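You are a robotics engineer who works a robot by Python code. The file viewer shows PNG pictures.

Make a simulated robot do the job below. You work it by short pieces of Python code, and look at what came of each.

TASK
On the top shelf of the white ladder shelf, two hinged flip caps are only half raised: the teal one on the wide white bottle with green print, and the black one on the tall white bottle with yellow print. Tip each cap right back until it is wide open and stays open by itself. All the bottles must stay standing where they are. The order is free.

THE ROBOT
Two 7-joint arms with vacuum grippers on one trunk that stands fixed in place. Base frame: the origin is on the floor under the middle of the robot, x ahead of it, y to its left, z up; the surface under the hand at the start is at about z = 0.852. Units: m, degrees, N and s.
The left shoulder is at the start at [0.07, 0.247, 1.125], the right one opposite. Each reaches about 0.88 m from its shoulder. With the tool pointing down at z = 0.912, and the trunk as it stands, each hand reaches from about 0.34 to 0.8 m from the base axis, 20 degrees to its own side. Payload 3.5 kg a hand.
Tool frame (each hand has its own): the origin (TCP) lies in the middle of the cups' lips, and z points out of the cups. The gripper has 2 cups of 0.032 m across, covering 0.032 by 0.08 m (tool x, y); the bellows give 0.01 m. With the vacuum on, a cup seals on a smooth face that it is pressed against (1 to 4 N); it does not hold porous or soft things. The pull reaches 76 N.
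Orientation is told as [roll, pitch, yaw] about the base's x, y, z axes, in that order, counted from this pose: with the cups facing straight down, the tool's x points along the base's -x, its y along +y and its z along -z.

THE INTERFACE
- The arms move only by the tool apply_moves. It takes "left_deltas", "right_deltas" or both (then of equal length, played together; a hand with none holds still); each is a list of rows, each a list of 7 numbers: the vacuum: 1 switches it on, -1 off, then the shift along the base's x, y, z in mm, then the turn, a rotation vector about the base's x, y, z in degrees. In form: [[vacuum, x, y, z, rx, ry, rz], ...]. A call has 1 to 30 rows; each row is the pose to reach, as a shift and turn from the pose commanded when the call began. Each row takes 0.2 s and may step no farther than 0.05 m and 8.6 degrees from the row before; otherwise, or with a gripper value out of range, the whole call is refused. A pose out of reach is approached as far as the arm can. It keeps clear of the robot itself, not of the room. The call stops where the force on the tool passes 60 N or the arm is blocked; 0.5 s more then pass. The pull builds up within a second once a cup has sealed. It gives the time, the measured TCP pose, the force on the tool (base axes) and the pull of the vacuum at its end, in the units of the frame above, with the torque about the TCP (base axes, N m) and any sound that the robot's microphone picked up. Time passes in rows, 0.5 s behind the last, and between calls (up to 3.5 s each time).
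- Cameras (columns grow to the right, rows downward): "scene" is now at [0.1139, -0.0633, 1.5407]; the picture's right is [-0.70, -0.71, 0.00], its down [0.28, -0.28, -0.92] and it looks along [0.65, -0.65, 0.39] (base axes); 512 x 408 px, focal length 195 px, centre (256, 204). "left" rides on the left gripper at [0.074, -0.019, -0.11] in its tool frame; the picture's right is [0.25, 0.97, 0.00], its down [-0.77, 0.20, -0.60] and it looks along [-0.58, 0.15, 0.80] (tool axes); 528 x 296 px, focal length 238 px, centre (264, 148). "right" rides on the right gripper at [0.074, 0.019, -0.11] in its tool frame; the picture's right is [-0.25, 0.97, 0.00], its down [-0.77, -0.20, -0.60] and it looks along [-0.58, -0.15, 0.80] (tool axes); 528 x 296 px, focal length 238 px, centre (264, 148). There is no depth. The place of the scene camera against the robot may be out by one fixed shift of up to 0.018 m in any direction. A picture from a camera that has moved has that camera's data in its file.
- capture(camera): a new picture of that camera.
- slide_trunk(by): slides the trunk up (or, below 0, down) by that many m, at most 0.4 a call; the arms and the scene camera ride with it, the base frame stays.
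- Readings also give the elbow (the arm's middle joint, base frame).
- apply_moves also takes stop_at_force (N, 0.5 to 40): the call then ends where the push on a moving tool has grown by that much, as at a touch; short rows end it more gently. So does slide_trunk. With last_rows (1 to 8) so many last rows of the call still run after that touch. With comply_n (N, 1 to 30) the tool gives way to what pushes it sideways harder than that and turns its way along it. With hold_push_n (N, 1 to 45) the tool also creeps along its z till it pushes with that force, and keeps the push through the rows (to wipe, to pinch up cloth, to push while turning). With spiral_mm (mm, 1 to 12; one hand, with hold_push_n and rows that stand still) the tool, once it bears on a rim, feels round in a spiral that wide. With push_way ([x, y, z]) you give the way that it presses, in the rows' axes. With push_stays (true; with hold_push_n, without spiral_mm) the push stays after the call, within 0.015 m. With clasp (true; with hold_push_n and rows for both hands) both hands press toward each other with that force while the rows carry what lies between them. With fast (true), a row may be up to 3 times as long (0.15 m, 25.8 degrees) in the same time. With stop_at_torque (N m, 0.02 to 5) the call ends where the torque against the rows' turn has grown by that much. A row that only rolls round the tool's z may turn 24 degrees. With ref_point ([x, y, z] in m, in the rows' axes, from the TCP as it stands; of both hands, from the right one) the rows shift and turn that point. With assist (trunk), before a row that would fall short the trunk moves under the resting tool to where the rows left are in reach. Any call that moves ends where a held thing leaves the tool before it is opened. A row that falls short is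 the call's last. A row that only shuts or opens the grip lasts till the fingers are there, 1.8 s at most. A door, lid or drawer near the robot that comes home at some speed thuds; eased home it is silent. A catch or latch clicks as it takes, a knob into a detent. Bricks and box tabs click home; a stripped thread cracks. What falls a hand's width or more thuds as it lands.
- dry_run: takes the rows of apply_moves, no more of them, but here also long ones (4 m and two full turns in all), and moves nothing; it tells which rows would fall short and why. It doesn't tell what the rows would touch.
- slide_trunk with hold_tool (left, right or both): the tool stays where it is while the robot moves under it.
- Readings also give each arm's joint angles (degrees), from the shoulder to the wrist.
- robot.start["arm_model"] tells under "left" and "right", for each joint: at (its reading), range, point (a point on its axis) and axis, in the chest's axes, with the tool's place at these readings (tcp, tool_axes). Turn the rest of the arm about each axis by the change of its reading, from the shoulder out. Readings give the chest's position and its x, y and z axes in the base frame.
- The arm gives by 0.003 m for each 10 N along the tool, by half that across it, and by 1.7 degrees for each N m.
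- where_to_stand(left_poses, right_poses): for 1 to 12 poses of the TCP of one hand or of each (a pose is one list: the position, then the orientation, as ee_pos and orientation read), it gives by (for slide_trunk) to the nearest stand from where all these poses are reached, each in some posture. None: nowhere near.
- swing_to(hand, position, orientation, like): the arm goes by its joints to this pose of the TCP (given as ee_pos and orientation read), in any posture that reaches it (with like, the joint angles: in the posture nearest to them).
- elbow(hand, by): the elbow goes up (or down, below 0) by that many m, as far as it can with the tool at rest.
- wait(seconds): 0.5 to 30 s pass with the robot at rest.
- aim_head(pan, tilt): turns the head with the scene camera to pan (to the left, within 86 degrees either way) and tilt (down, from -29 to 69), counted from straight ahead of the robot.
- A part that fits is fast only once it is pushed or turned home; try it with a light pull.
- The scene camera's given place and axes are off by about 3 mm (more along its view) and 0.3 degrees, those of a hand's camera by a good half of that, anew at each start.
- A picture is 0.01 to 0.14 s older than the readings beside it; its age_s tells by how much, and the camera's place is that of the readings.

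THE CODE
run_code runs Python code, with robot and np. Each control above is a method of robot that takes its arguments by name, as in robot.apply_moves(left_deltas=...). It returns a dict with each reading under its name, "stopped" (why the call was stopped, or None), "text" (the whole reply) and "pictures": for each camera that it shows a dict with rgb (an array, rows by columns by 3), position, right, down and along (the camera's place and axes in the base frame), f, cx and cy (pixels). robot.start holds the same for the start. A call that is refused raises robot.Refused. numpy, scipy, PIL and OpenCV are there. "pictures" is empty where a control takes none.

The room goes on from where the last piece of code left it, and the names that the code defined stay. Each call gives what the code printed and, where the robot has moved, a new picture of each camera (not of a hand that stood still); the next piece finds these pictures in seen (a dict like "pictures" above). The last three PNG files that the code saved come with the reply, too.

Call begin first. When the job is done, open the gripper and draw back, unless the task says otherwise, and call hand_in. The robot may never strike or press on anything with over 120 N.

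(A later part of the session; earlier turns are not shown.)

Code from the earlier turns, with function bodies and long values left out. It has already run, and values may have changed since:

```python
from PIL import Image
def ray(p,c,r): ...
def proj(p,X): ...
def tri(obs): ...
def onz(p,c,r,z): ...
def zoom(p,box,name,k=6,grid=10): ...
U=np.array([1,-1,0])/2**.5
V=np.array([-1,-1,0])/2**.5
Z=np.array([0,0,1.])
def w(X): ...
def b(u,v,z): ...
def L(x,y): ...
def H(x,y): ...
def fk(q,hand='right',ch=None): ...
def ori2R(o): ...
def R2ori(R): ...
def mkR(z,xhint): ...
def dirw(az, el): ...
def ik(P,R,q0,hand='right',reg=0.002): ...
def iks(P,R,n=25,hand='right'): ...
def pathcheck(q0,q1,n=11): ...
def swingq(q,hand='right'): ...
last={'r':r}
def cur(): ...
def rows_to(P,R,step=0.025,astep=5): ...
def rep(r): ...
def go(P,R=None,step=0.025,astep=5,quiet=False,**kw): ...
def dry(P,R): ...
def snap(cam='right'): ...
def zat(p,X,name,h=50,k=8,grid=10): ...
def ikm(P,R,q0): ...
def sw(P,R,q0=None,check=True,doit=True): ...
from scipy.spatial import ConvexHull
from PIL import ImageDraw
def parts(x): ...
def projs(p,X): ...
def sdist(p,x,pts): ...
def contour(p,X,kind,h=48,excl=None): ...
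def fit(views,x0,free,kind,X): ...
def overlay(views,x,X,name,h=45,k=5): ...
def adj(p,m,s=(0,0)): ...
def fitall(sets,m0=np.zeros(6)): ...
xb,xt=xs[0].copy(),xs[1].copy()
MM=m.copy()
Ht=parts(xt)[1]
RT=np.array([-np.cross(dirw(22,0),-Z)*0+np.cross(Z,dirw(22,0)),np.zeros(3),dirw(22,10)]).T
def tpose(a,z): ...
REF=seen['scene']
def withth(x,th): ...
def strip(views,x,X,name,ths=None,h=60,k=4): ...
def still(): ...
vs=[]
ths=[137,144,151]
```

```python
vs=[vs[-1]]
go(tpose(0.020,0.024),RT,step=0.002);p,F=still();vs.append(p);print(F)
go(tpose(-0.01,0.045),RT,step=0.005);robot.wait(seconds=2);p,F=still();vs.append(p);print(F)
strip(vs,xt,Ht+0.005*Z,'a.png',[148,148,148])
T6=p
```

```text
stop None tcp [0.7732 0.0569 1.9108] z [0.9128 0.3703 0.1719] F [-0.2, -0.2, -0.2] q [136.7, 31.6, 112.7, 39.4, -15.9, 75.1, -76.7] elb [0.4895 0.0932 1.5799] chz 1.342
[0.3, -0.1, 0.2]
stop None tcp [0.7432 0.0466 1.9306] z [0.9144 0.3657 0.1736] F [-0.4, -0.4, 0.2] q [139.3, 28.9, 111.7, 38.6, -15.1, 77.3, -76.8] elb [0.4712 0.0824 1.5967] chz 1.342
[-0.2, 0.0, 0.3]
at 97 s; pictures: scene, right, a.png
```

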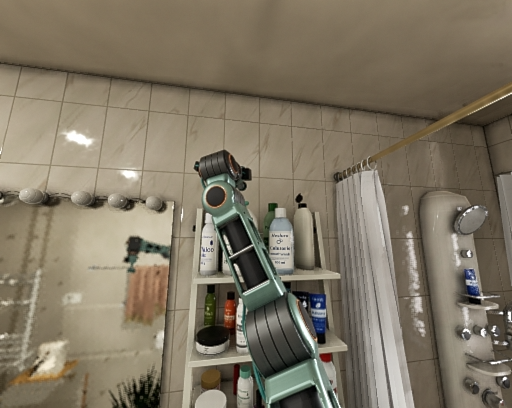

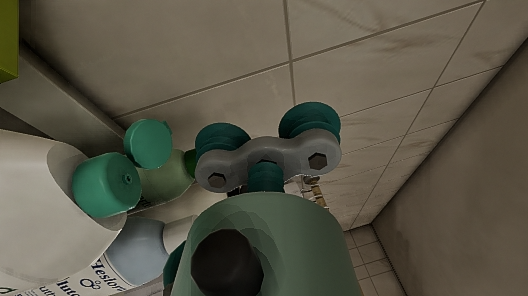

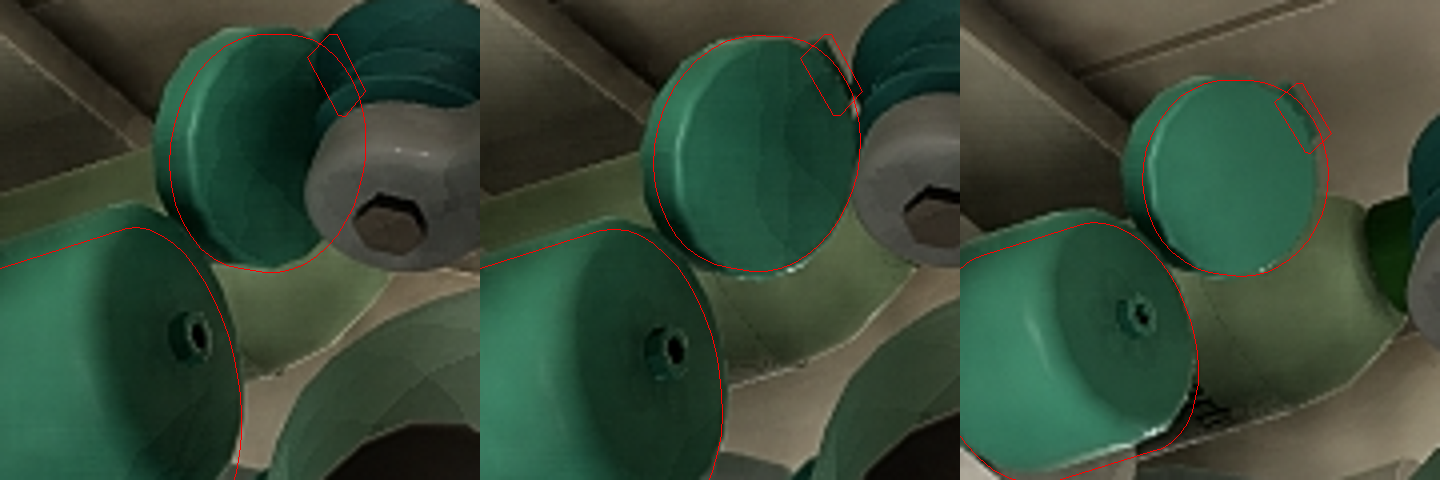

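```python
go(b(0.72,0.09,1.925),mkR(dirw(5,12),-V),step=0.012,stop_at_force=4);T7,_=still()
go(b(0.70,0.14,1.92),mkR(dirw(-15,14),-V),step=0.012,stop_at_force=4);T8,_=still()
strip([T6,T7,T8],xt,Ht+0.005*Z,'a.png',[150,150,150])
Image.fromarray(T7['rgb']).save('b.png')
```

```text
stop None tcp [0.7196 0.091  1.9255] z [0.9751 0.0862 0.2045] F [0.2, -0.6, -0.1] q [131.5, 37.2, 140.8, 60.0, -4.6, 80.5, -83.9] elb [0.5118 0.1185 1.5546] chz 1.342
stop None tcp [0.7007 0.1396 1.9212] z [ 0.9365 -0.2511  0.2448] F [0.1, 0.8, 1.0] q [145.0, 44.3, 147.8, 52.4, 64.4, 63.6, -37.1] elb [0.484  0.2002 1.5774] chz 1.3432
at 103 s; pictures: scene, right, a.png, b.png
```

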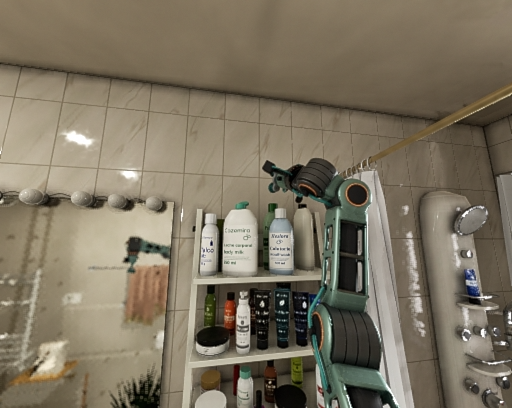

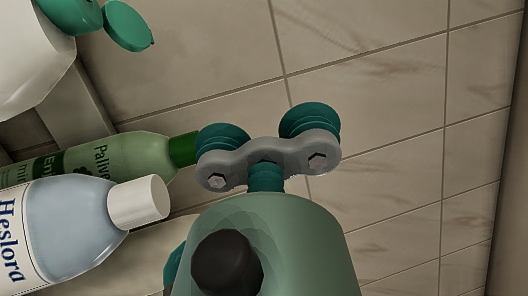

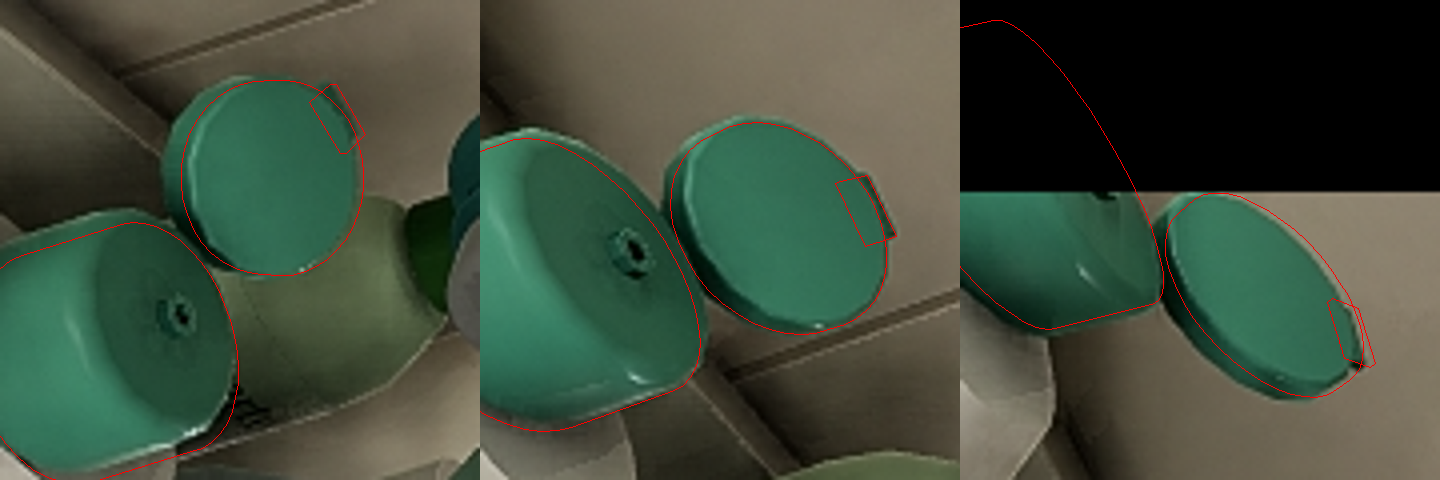

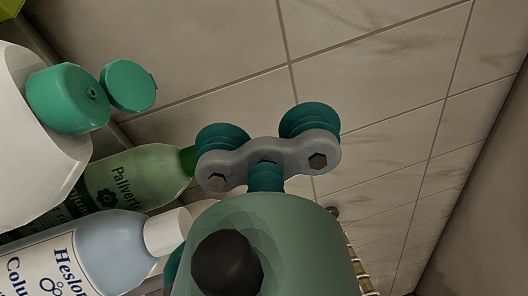

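```python
Hb=parts(xb)[1];hb=dirw(xb[5],0);sb=np.cross(Z,hb)
if sb@U<0: sb=-sb
def Rside(az,el):
    z=dirw(az,el);x=np.cross(Z,dirw(az,0));return np.array([x,np.cross(z,x),z]).T
a_=np.linspace(0,2*np.pi,72,endpoint=False)
FP=np.vstack([np.c_[r_*np.cos(a_),-0.024+r_*np.sin(a_),np.full(72,z_)] for z_,r_ in [(0,.016),(-.002,.016),(-.004,.015),(-.006,.014),(-.008,.0135),(-.010,.013),(-.012,.013),(-.014,.0125),(-.016,.0125),(-.018,.0125),(-.02,.0125),(-.022,.0125)]])
def lidframe(th):
    t=np.radians(th);e=-hb*np.cos(t)+Z*np.sin(t);n=-hb*np.sin(t)-Z*np.cos(t);return e,n  # n: out of inner face
def bpose(th,R,rad=0.028,gap=0.0,so=0.0):
    e,n=lidframe(th);F=FP@R.T
    mid=R@np.array([0,-0.024,-0.011])
    P=Hb+e*rad+sb*so+n*0.03-mid
    X=P+F-Hb;ins=np.hypot(X@e-0.0173,X@sb)<0.0157
    d=(X@n)[ins];i=d.argmin();c=X[ins][i]
    return P-n*(d[i]-gap),(round(c@e,4),round(c@sb,4))
RB=Rside(6,15)
q=np.array([155,45,125,27,10,55,-77.])
for th,gap in [(78,0.008),(78,0),(90,0),(110,0),(130,0),(150,0)]:
    P,c=bpose(th,RB,gap=gap,so=0.002);q,e=ikm(P,RB,q)
    print(th,w(P),'contact',c,'lowest',round((P+FP@RB.T)[:,2].min(),4),q.round(0),round(e,2))
Pa=bpose(78,RB,gap=0.008,so=0.002)[0]
def liddist(P,R,th):
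    e,n=lidframe(th);X=P+FP@R.T-Hb
    dr=np.maximum(0,np.hypot(X@e-0.0173,X@sb)-0.0157);dn=np.maximum(0,np.abs(X@n+0.0032)-0.0032);return np.hypot(dr,dn).min()
Pp=Pa-0.06*dirw(-10,0)
print([round(liddist(Pp+(Pa-Pp)*t,RB,78),4) for t in np.linspace(0,1,9)])
sw(Pp-0.04*U,RB,[155,48,125,45,20,60,-70.],doit=False)
```

```text
78 [0.8273 0.2924 1.916 ] contact (np.float64(0.0259), np.float64(-0.0024)) lowest 1.8751 [155.  43. 131.  17.  16.  43. -81.] 0.01
78 [0.8242 0.2852 1.9177] contact (np.float64(0.0259), np.float64(-0.0024)) lowest 1.8767 [154.  44. 128.  20.  18.  44. -77.] 0.01
90 [0.8221 0.2805 1.9216] contact (np.float64(0.0272), np.float64(-0.0017)) lowest 1.8807 [154.  43. 129.  19.  17.  45. -78.] 0.01
110 [0.818  0.271  1.9255] contact (np.float64(0.0276), np.float64(-0.0006)) lowest 1.8846 [154.  43. 128.  21.  18.  46. -75.] 0.01
130 [0.8135 0.2606 1.9256] contact (np.float64(0.0279), np.float64(-0.0007)) lowest 1.8847 [153.  45. 126.  26.  21.  48. -70.] 0.0
150 [0.8092 0.2507 1.9216] contact (np.float64(0.0294), np.float64(-0.0017)) lowest 1.8807 [151.  47. 125.  32.  24.  50. -65.] 0.0
[np.float64(0.0233), np.float64(0.0167), np.float64(0.011), np.float64(0.0075), np.float64(0.0067), np.float64(0.0068), np.float64(0.0051), np.float64(0.0063), np.float64(0.008)]
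ik [156.  54. 128.  49.  43.  62. -53.] 0.0
0.0 elb [0.4847 0.1985 1.5752] wr [0.5228 0.1857 1.872 ] tcp [0.7008 0.1381 1.9186]
0.2 elb [0.482  0.2125 1.5733] wr [0.5261 0.204  1.8738] tcp [0.7066 0.1692 1.9223]
0.4 elb [0.4793 0.2261 1.5706] wr [0.5302 0.223  1.8743] tcp [0.7123 0.2015 1.924 ]
0.6 elb [0.4768 0.2394 1.5671] wr [0.5348 0.2426 1.8733] tcp [0.7178 0.2346 1.9236]
0.8 elb [0.4745 0.2523 1.5627] wr [0.54   0.2629 1.8709] tcp [0.7232 0.2685 1.9209]
1.0 elb [0.4723 0.2648 1.5575] wr [0.5457 0.2837 1.8669] tcp [0.7282 0.3028 1.916 ]
at 103 s; pictures: none, as the robot has not moved
```

```python
sw(Pp-0.04*U,RB,[155,48,125,45,20,60,-70.],check=False)
go(Pp,RB,step=0.008,stop_at_force=3);B5,_=still()
dry(Pa,RB)
strip([B5],xb,Hb+0.01*Z,'a.png',k=7)
```

```text
ik [156.  54. 128.  49.  43.  62. -53.] 0.0
stop None tcp [0.73   0.3017 1.9155] z [0.961  0.0972 0.2588] F [1.0, 0.5, 0.5] q [155.0, 54.6, 129.0, 50.4, 43.8, 62.2, -53.1] elb [0.4754 0.265  1.5556] chz 1.3437
stop None tcp [0.7652 0.3037 1.916 ] z [0.9604 0.0988 0.2605] F [1.1, -0.8, -0.3] q [155.6, 53.2, 124.5, 42.2, 36.1, 55.4, -58.2] elb [0.4735 0.2601 1.5631] chz 1.3437
every row is in reach
at 107 s; pictures: scene, right, a.png
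```

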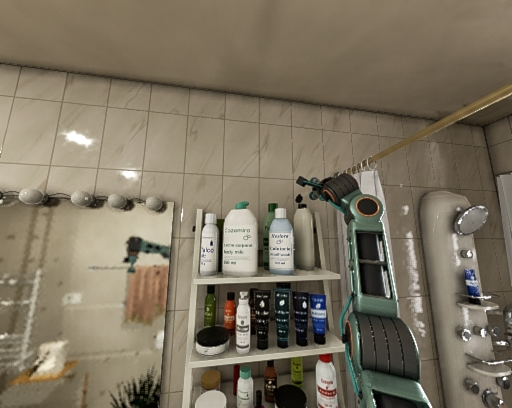

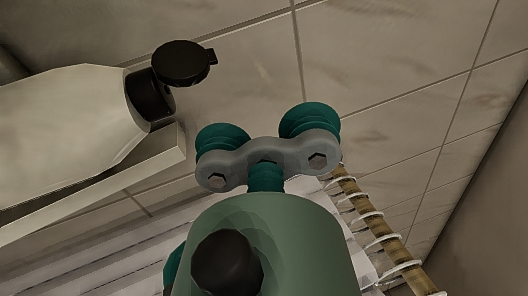

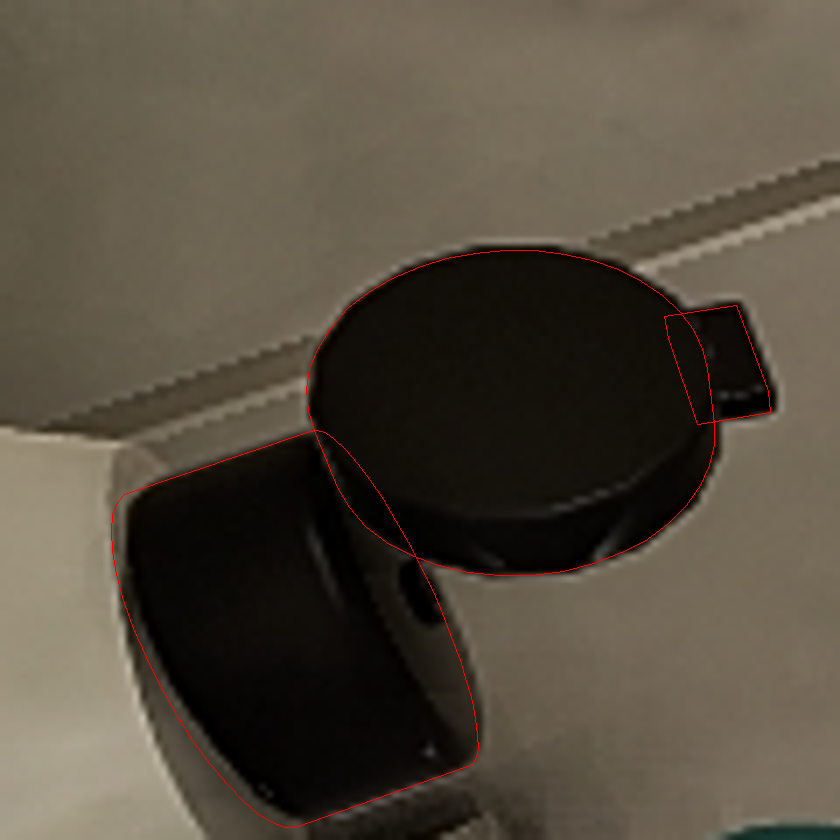

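```python
vs=[]
Pa2=Pa+0.002*Z-0.001*hb
for P in (0.4*Pp+0.6*Pa2+0.001*V,Pa2):
    go(P,RB,step=0.003,stop_at_force=2.5);p,F=still();vs.append(p);print(F)
strip(vs,xb,Hb+0.01*Z,'a.png',k=6)
```

```text
stop None tcp [0.8038 0.2985 1.9185] z [0.9597 0.1052 0.2605] F [0.7, -1.4, 0.4] q [156.2, 49.1, 120.8, 29.9, 28.0, 47.5, -63.7] elb [0.4639 0.2414 1.5796] chz 1.3437
[0.3, 0.4, -0.1]
stop None tcp [0.827  0.2912 1.9183] z [0.9593 0.1051 0.2622] F [0.6, 0.3, 0.7] q [157.8, 42.8, 120.9, 14.4, 20.9, 39.6, -71.7] elb [0.446  0.2169 1.6068] chz 1.3437
[-1.1, -0.5, 0.2]
at 113 s; pictures: scene, right, a.png
```

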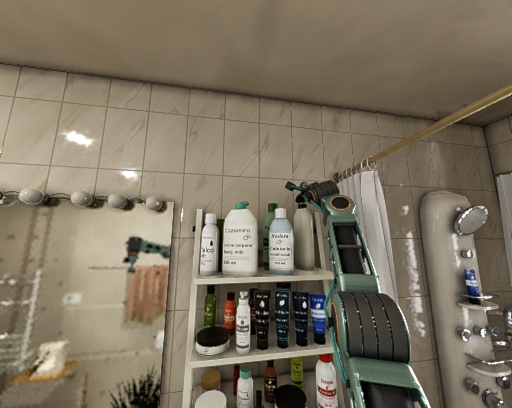

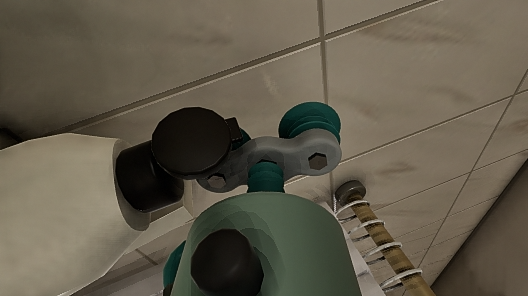

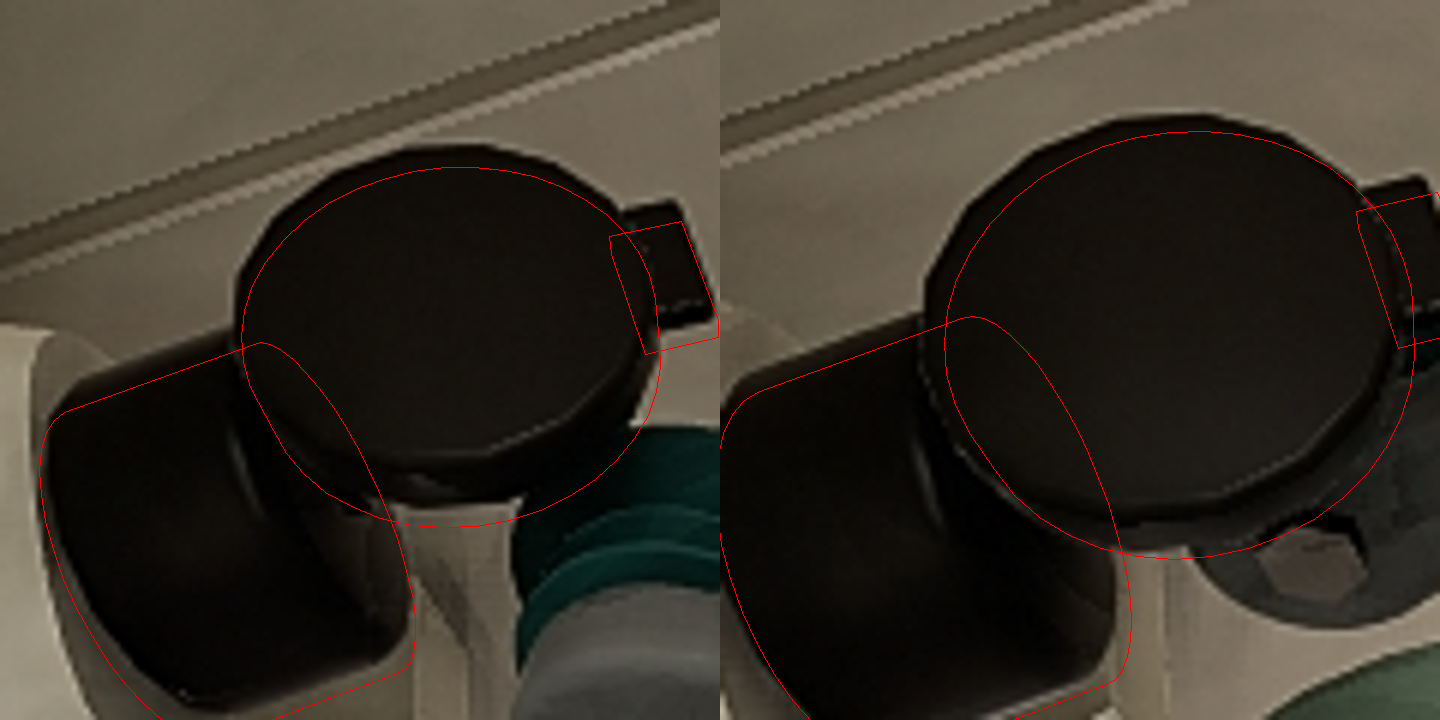

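```python
vs=[];ths=[82,93,104,115]
for th in ths:
    go(bpose(th,RB,so=0.002)[0],RB,step=0.0015,stop_at_force=2.0);p,F=still();vs.append(p);print(F)
strip(vs,xb,Hb+0.008*Z,'a.png',ths,h=75,k=3)
```

```text
stop None tcp [0.8219 0.283  1.9181] z [0.961  0.1018 0.2571] F [-0.2, 0.9, -0.3] q [155.4, 44.8, 123.1, 21.1, 21.8, 43.7, -70.5] elb [0.4552 0.2191 1.5975] chz 1.3403
[0.7, -0.1, 0.2]
stop None tcp [0.8222 0.28   1.9217] z [0.9607 0.1001 0.2588] F [0.4, -0.3, -1.1] q [156.3, 42.6, 123.3, 17.2, 20.1, 42.4, -72.6] elb [0.4483 0.2164 1.6036] chz 1.3403
[-0.4, 0.6, 0.2]
stop None tcp [0.819  0.2711 1.9255] z [0.9608 0.1036 0.2571] F [0.2, -0.7, 0.7] q [156.1, 42.3, 122.8, 18.1, 20.2, 43.2, -71.2] elb [0.4515 0.2119 1.607 ] chz 1.3403
[0.2, 0.0, 0.2]
stop None tcp [0.8164 0.2707 1.9269] z [0.9616 0.0964 0.2571] F [-0.1, -1.3, 0.3] q [155.5, 43.3, 122.6, 20.9, 21.7, 44.5, -69.4] elb [0.4564 0.2143 1.6054] chz 1.3403
[0.4, -0.6, -0.2]
at 122 s; pictures: scene, right, a.png
```

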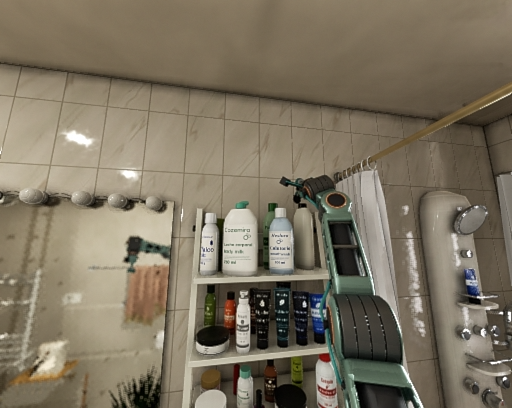

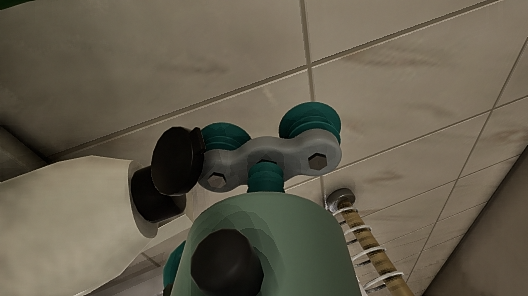

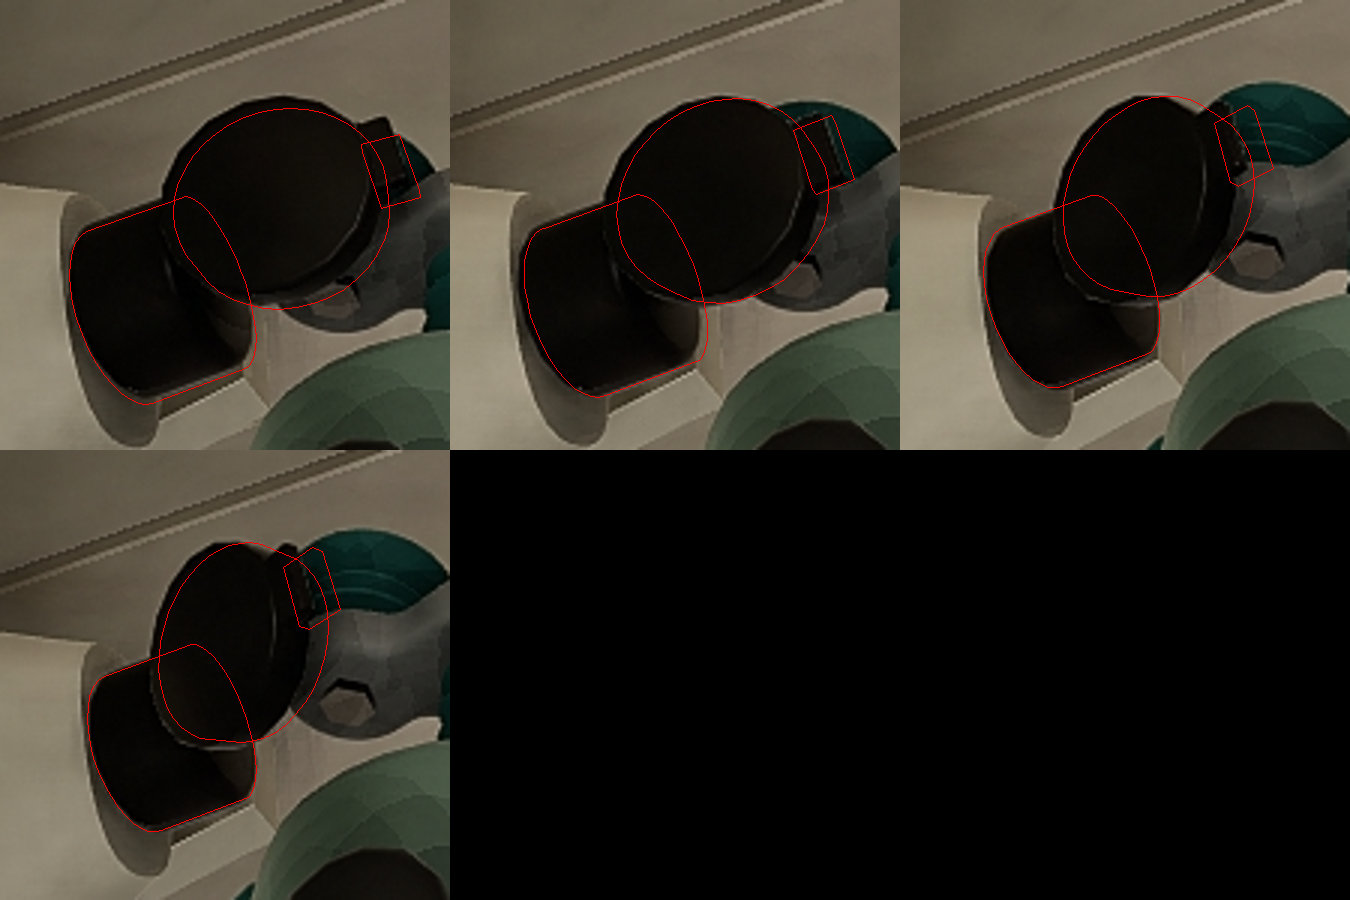

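```python
vs=[];ths=[123,130,136]
for th in ths:
    go(bpose(th,RB,so=0.002)[0],RB,step=0.0015,stop_at_force=2.0);p,F=still();vs.append(p);print(F)
strip(vs,xb,Hb+0.008*Z,'a.png',[t+6 for t in ths],h=60,k=4)
```

```text
stop None tcp [0.8142 0.2637 1.9255] z [0.9594 0.0996 0.2639] F [0.6, -1.1, 0.5] q [153.9, 44.9, 122.3, 25.4, 23.0, 46.0, -66.6] elb [0.4651 0.2162 1.5908] chz 1.3403
[-0.4, 0.3, -0.2]
stop None tcp [0.814  0.2615 1.9262] z [0.9612 0.1078 0.2538] F [-0.4, 0.5, -0.8] q [154.0, 44.4, 121.9, 25.1, 22.6, 46.7, -66.5] elb [0.4624 0.2134 1.5939] chz 1.3403
[0.1, 0.1, 0.8]
stop None tcp [0.8135 0.2565 1.9248] z [0.9593 0.1008 0.2639] F [-0.5, -0.6, 0.0] q [152.9, 45.7, 122.3, 28.3, 23.9, 47.5, -64.7] elb [0.469  0.2201 1.587 ] chz 1.3403
[0.3, 0.2, -0.2]
at 127 s; pictures: scene, right, a.png
```

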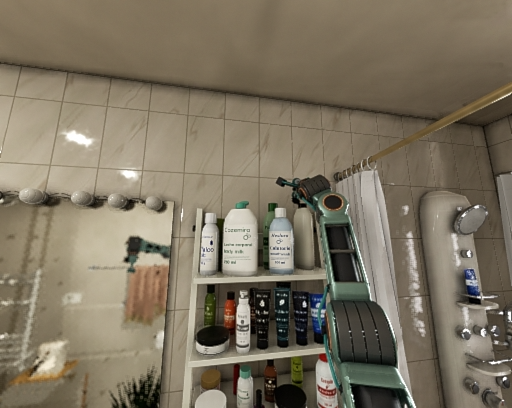

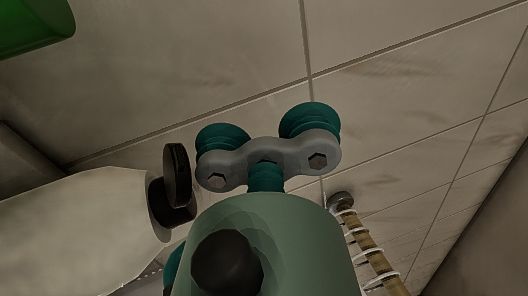

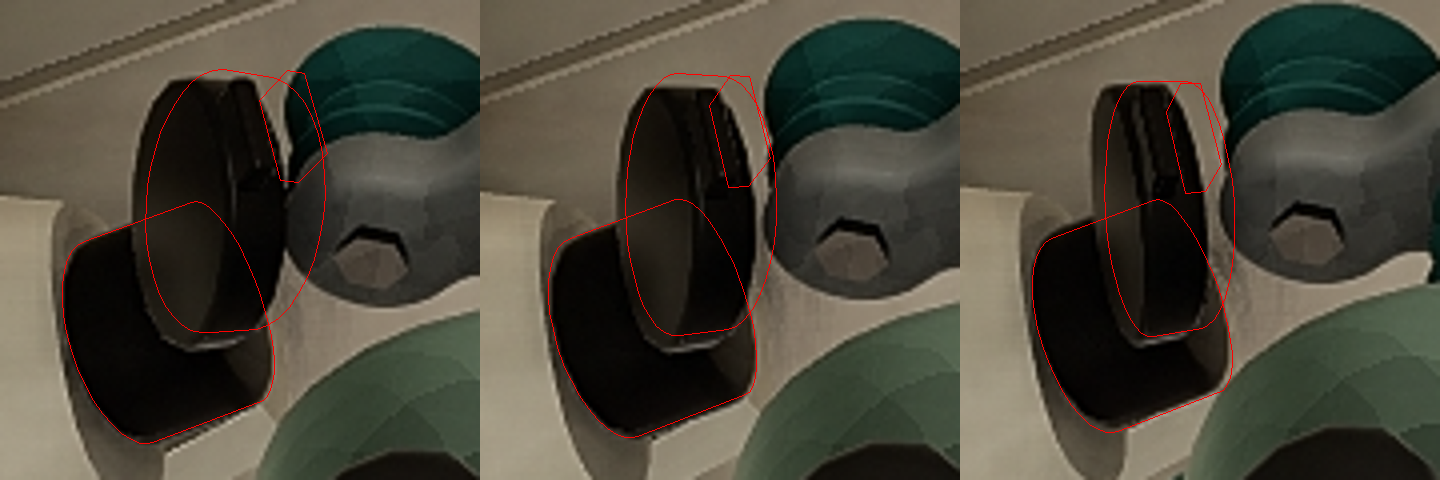

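```python
vs=[vs[-1]]
go(bpose(140,RB,so=0.001)[0],RB,step=0.001,stop_at_force=1.5);p,F=still();vs.append(p);print(F, robot.wait(seconds=2)['right_wrist_force'])
strip(vs,xb,Hb+0.008*Z,'a.png',[150,150],h=60,k=6)
```

```text
stop None tcp [0.8096 0.2571 1.9233] z [0.9612 0.0998 0.2571] F [-1.0, 0.0, 0.1] q [152.8, 46.2, 122.5, 29.9, 24.9, 49.0, -63.7] elb [0.4693 0.2191 1.5862] chz 1.3403
[-0.2, -0.9, 0.8] [-0.2, -0.4, 0.9]
at 131 s; pictures: scene, right, a.png
```

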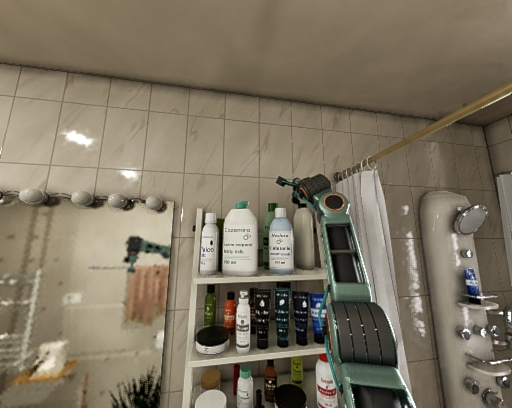

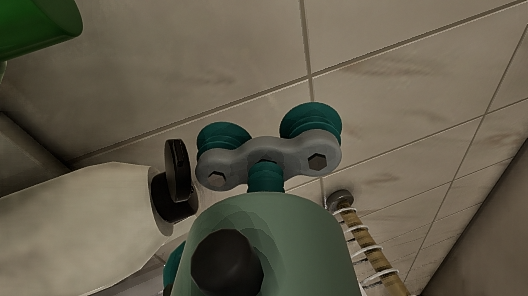

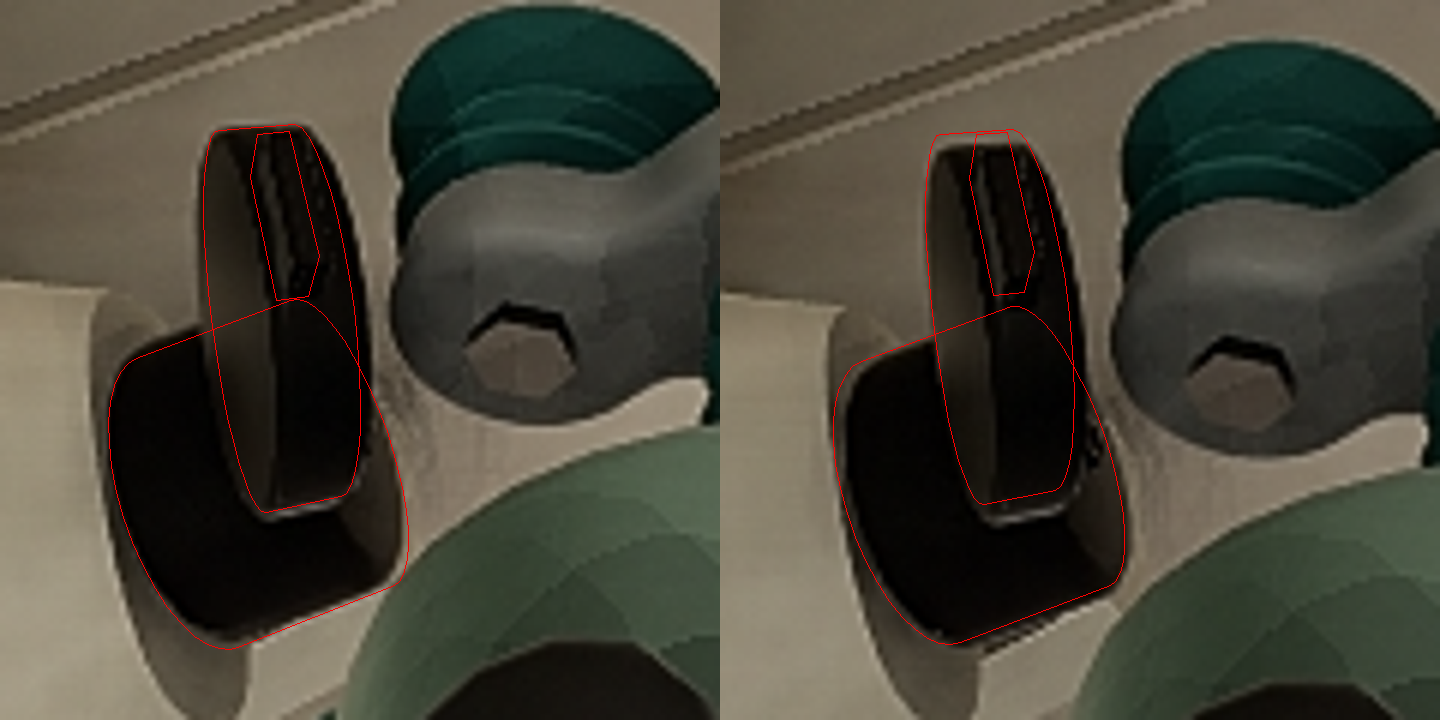

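```python
P0=cur()[0]
go(P0+0.008*Z-0.003*hb,RB,step=0.002);B6,F=still();print(F)
go(b(0.76,0.27,1.935),RB,step=0.008,stop_at_force=3);B7,F=still()
go(b(0.71,0.30,1.91),Rside(-3,15),step=0.012,stop_at_force=4);robot.wait(seconds=5);B8,F=still()
strip([B6,B7,B8],xb,Hb+0.005*Z,'a.png',[150]*3)
```

```text
stop None tcp [0.8092 0.2589 1.9329] z [0.9597 0.0969 0.2639] F [0.2, -0.8, -0.3] q [154.2, 43.5, 123.7, 24.1, 21.7, 46.7, -69.1] elb [0.457  0.2104 1.5952] chz 1.3406
[0.8, -0.2, 0.5]
stop None tcp [0.761  0.2707 1.9337] z [0.9605 0.0983 0.2605] F [-0.4, 0.7, 0.3] q [153.7, 49.1, 126.4, 40.6, 31.8, 57.6, -60.9] elb [0.4732 0.2377 1.577 ] chz 1.3406
stop None tcp [0.7087 0.2976 1.9108] z [ 0.9652 -0.0468  0.2571] F [-0.3, 0.2, 0.2] q [157.5, 53.4, 135.8, 47.8, 57.0, 60.7, -47.1] elb [0.4651 0.2712 1.564 ] chz 1.3408
at 146 s; pictures: scene, right, a.png
```

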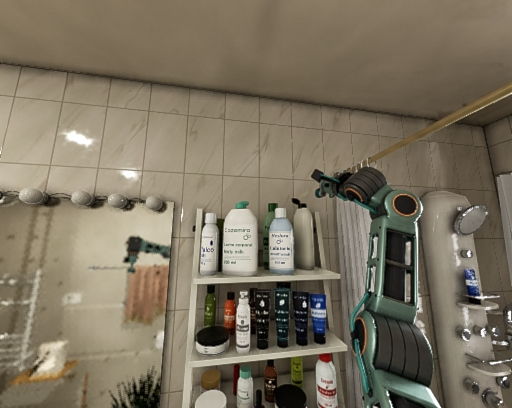

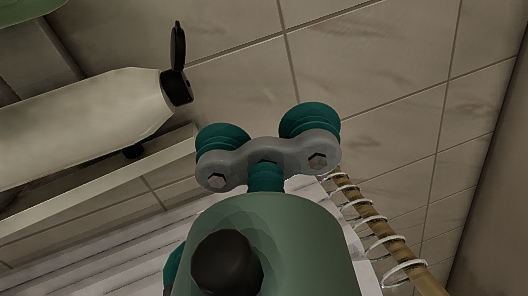

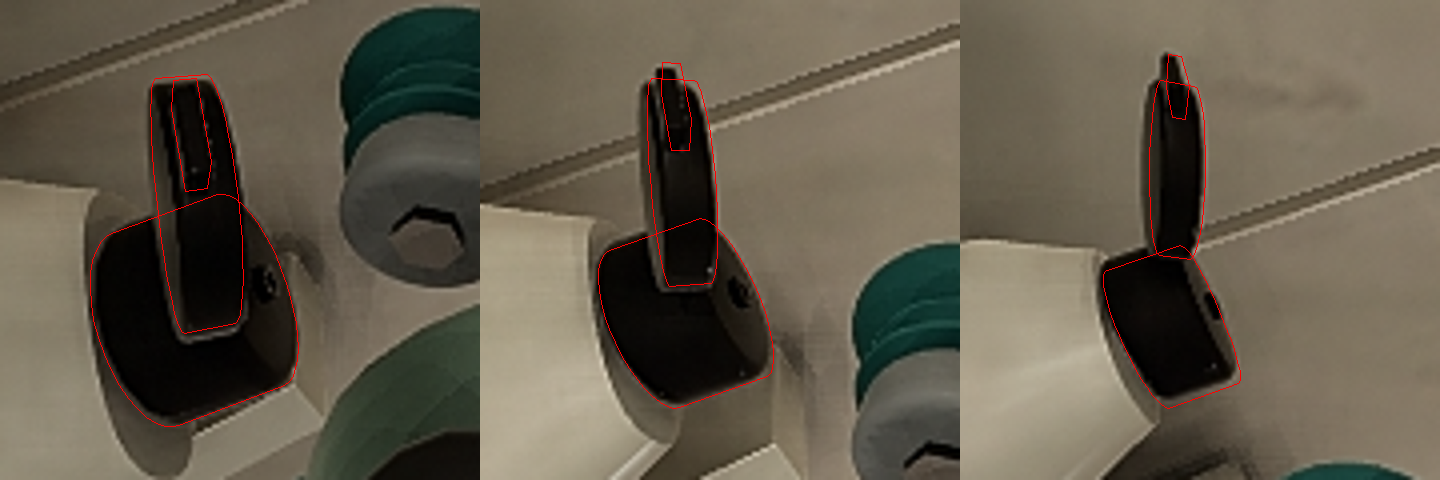

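```python
go(b(0.66,0.25,1.92),Rside(12,20),step=0.015,stop_at_force=4)
go(b(0.63,0.12,1.93),Rside(5,25),step=0.015,stop_at_force=4);E1,_=still()
go(b(0.60,0.25,1.91),Rside(15,28),step=0.015,stop_at_force=4)
robot.wait(seconds=8);E=snap('scene')
box=(185,180,345,300)
Image.fromarray(np.vstack([np.array(Image.fromarray(p['rgb']).crop(box).resize((800,600),Image.BICUBIC)) for p in (REF,E)])).save('a.png')
strip([E1],xt,Ht+0.005*Z,'b.png',[150],h=45,k=6)
Image.fromarray(E1['rgb']).save('c.png')
print(REF['position'],E['position'],last['r']['right_pull'])
```

```text
stop None tcp [0.6614 0.2506 1.9203] z [0.9209 0.1957 0.3371] F [-0.2, 0.2, 0.0] q [153.4, 55.4, 125.0, 68.6, 54.3, 72.5, -35.2] elb [0.4813 0.2626 1.551 ] chz 1.3405
stop None tcp [0.6292 0.1201 1.9299] z [0.9012 0.0804 0.4258] F [0.0, -0.6, -0.1] q [145.2, 48.0, 128.7, 75.9, 58.5, 75.8, -22.3] elb [0.4949 0.2081 1.5632] chz 1.3405
stop None tcp [0.6005 0.2495 1.9104] z [0.8547 0.225  0.4679] F [0.6, -0.4, 0.4] q [150.8, 58.6, 130.4, 83.8, 63.1, 76.4, -28.5] elb [0.4912 0.2735 1.5322] chz 1.3405
[ 0.1088 -0.084   1.7347] [ 0.1087 -0.0839  1.7357] 0.1
at 169 s; pictures: scene, right, a.png, b.png, c.png
```

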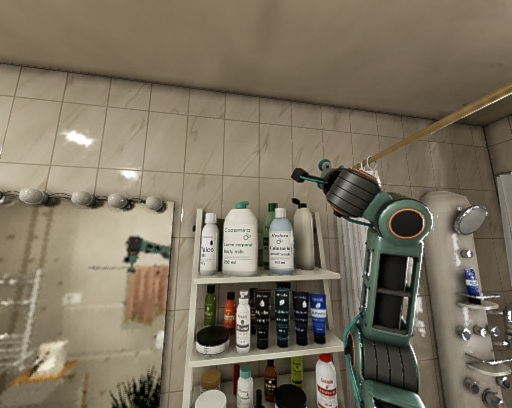

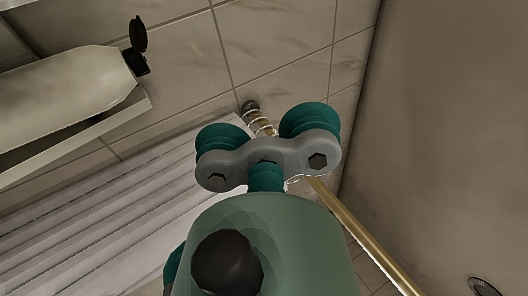

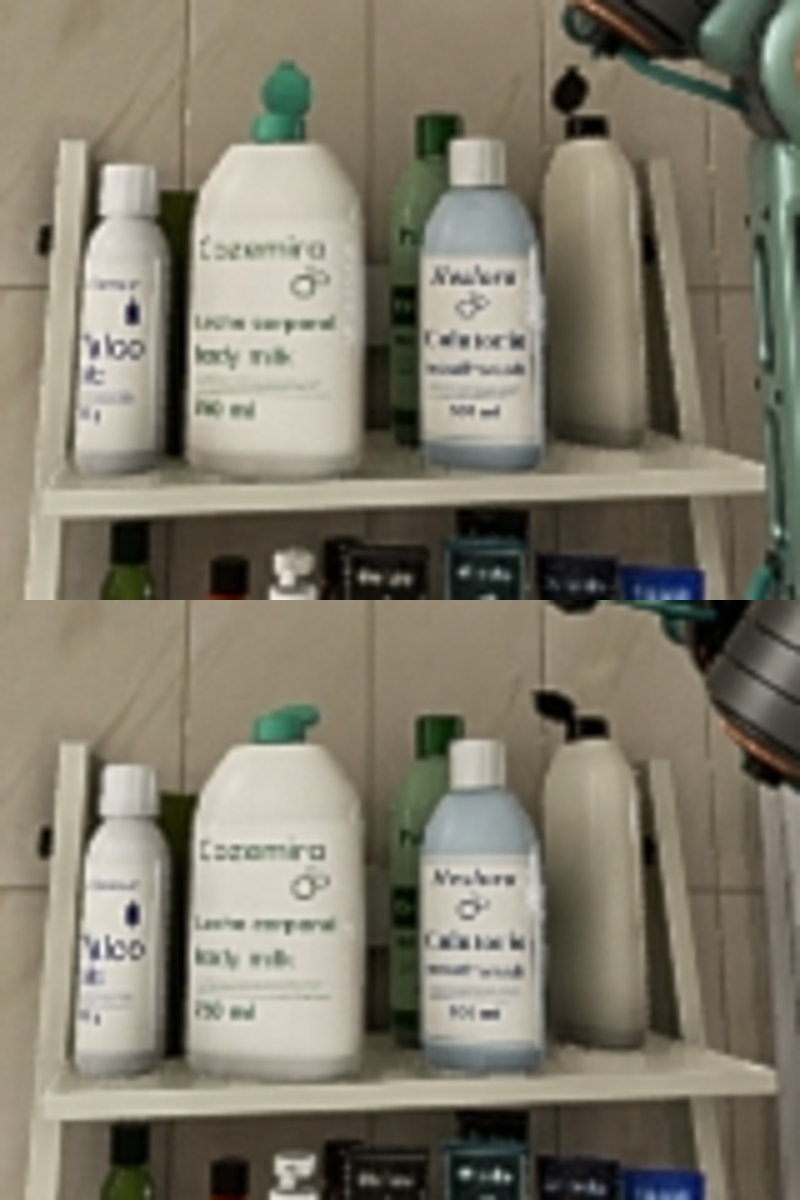

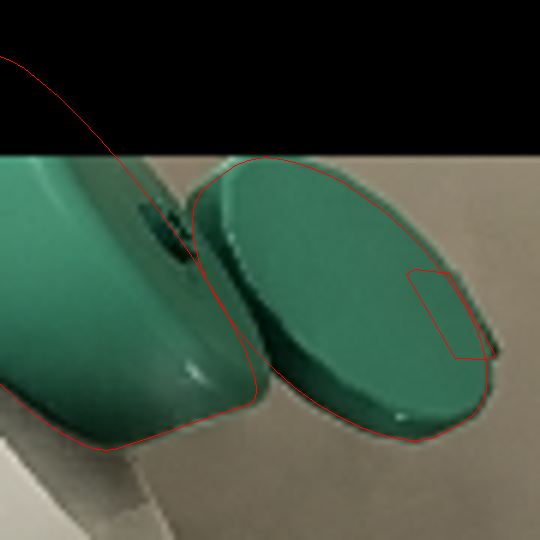

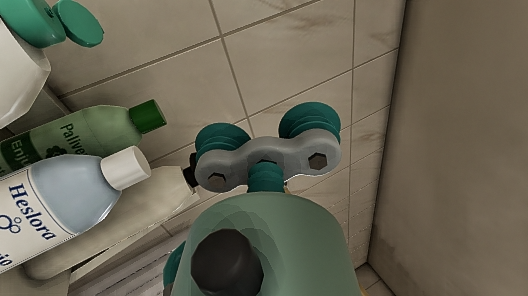

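Request:
hand_in()

```text
Handed in.
```

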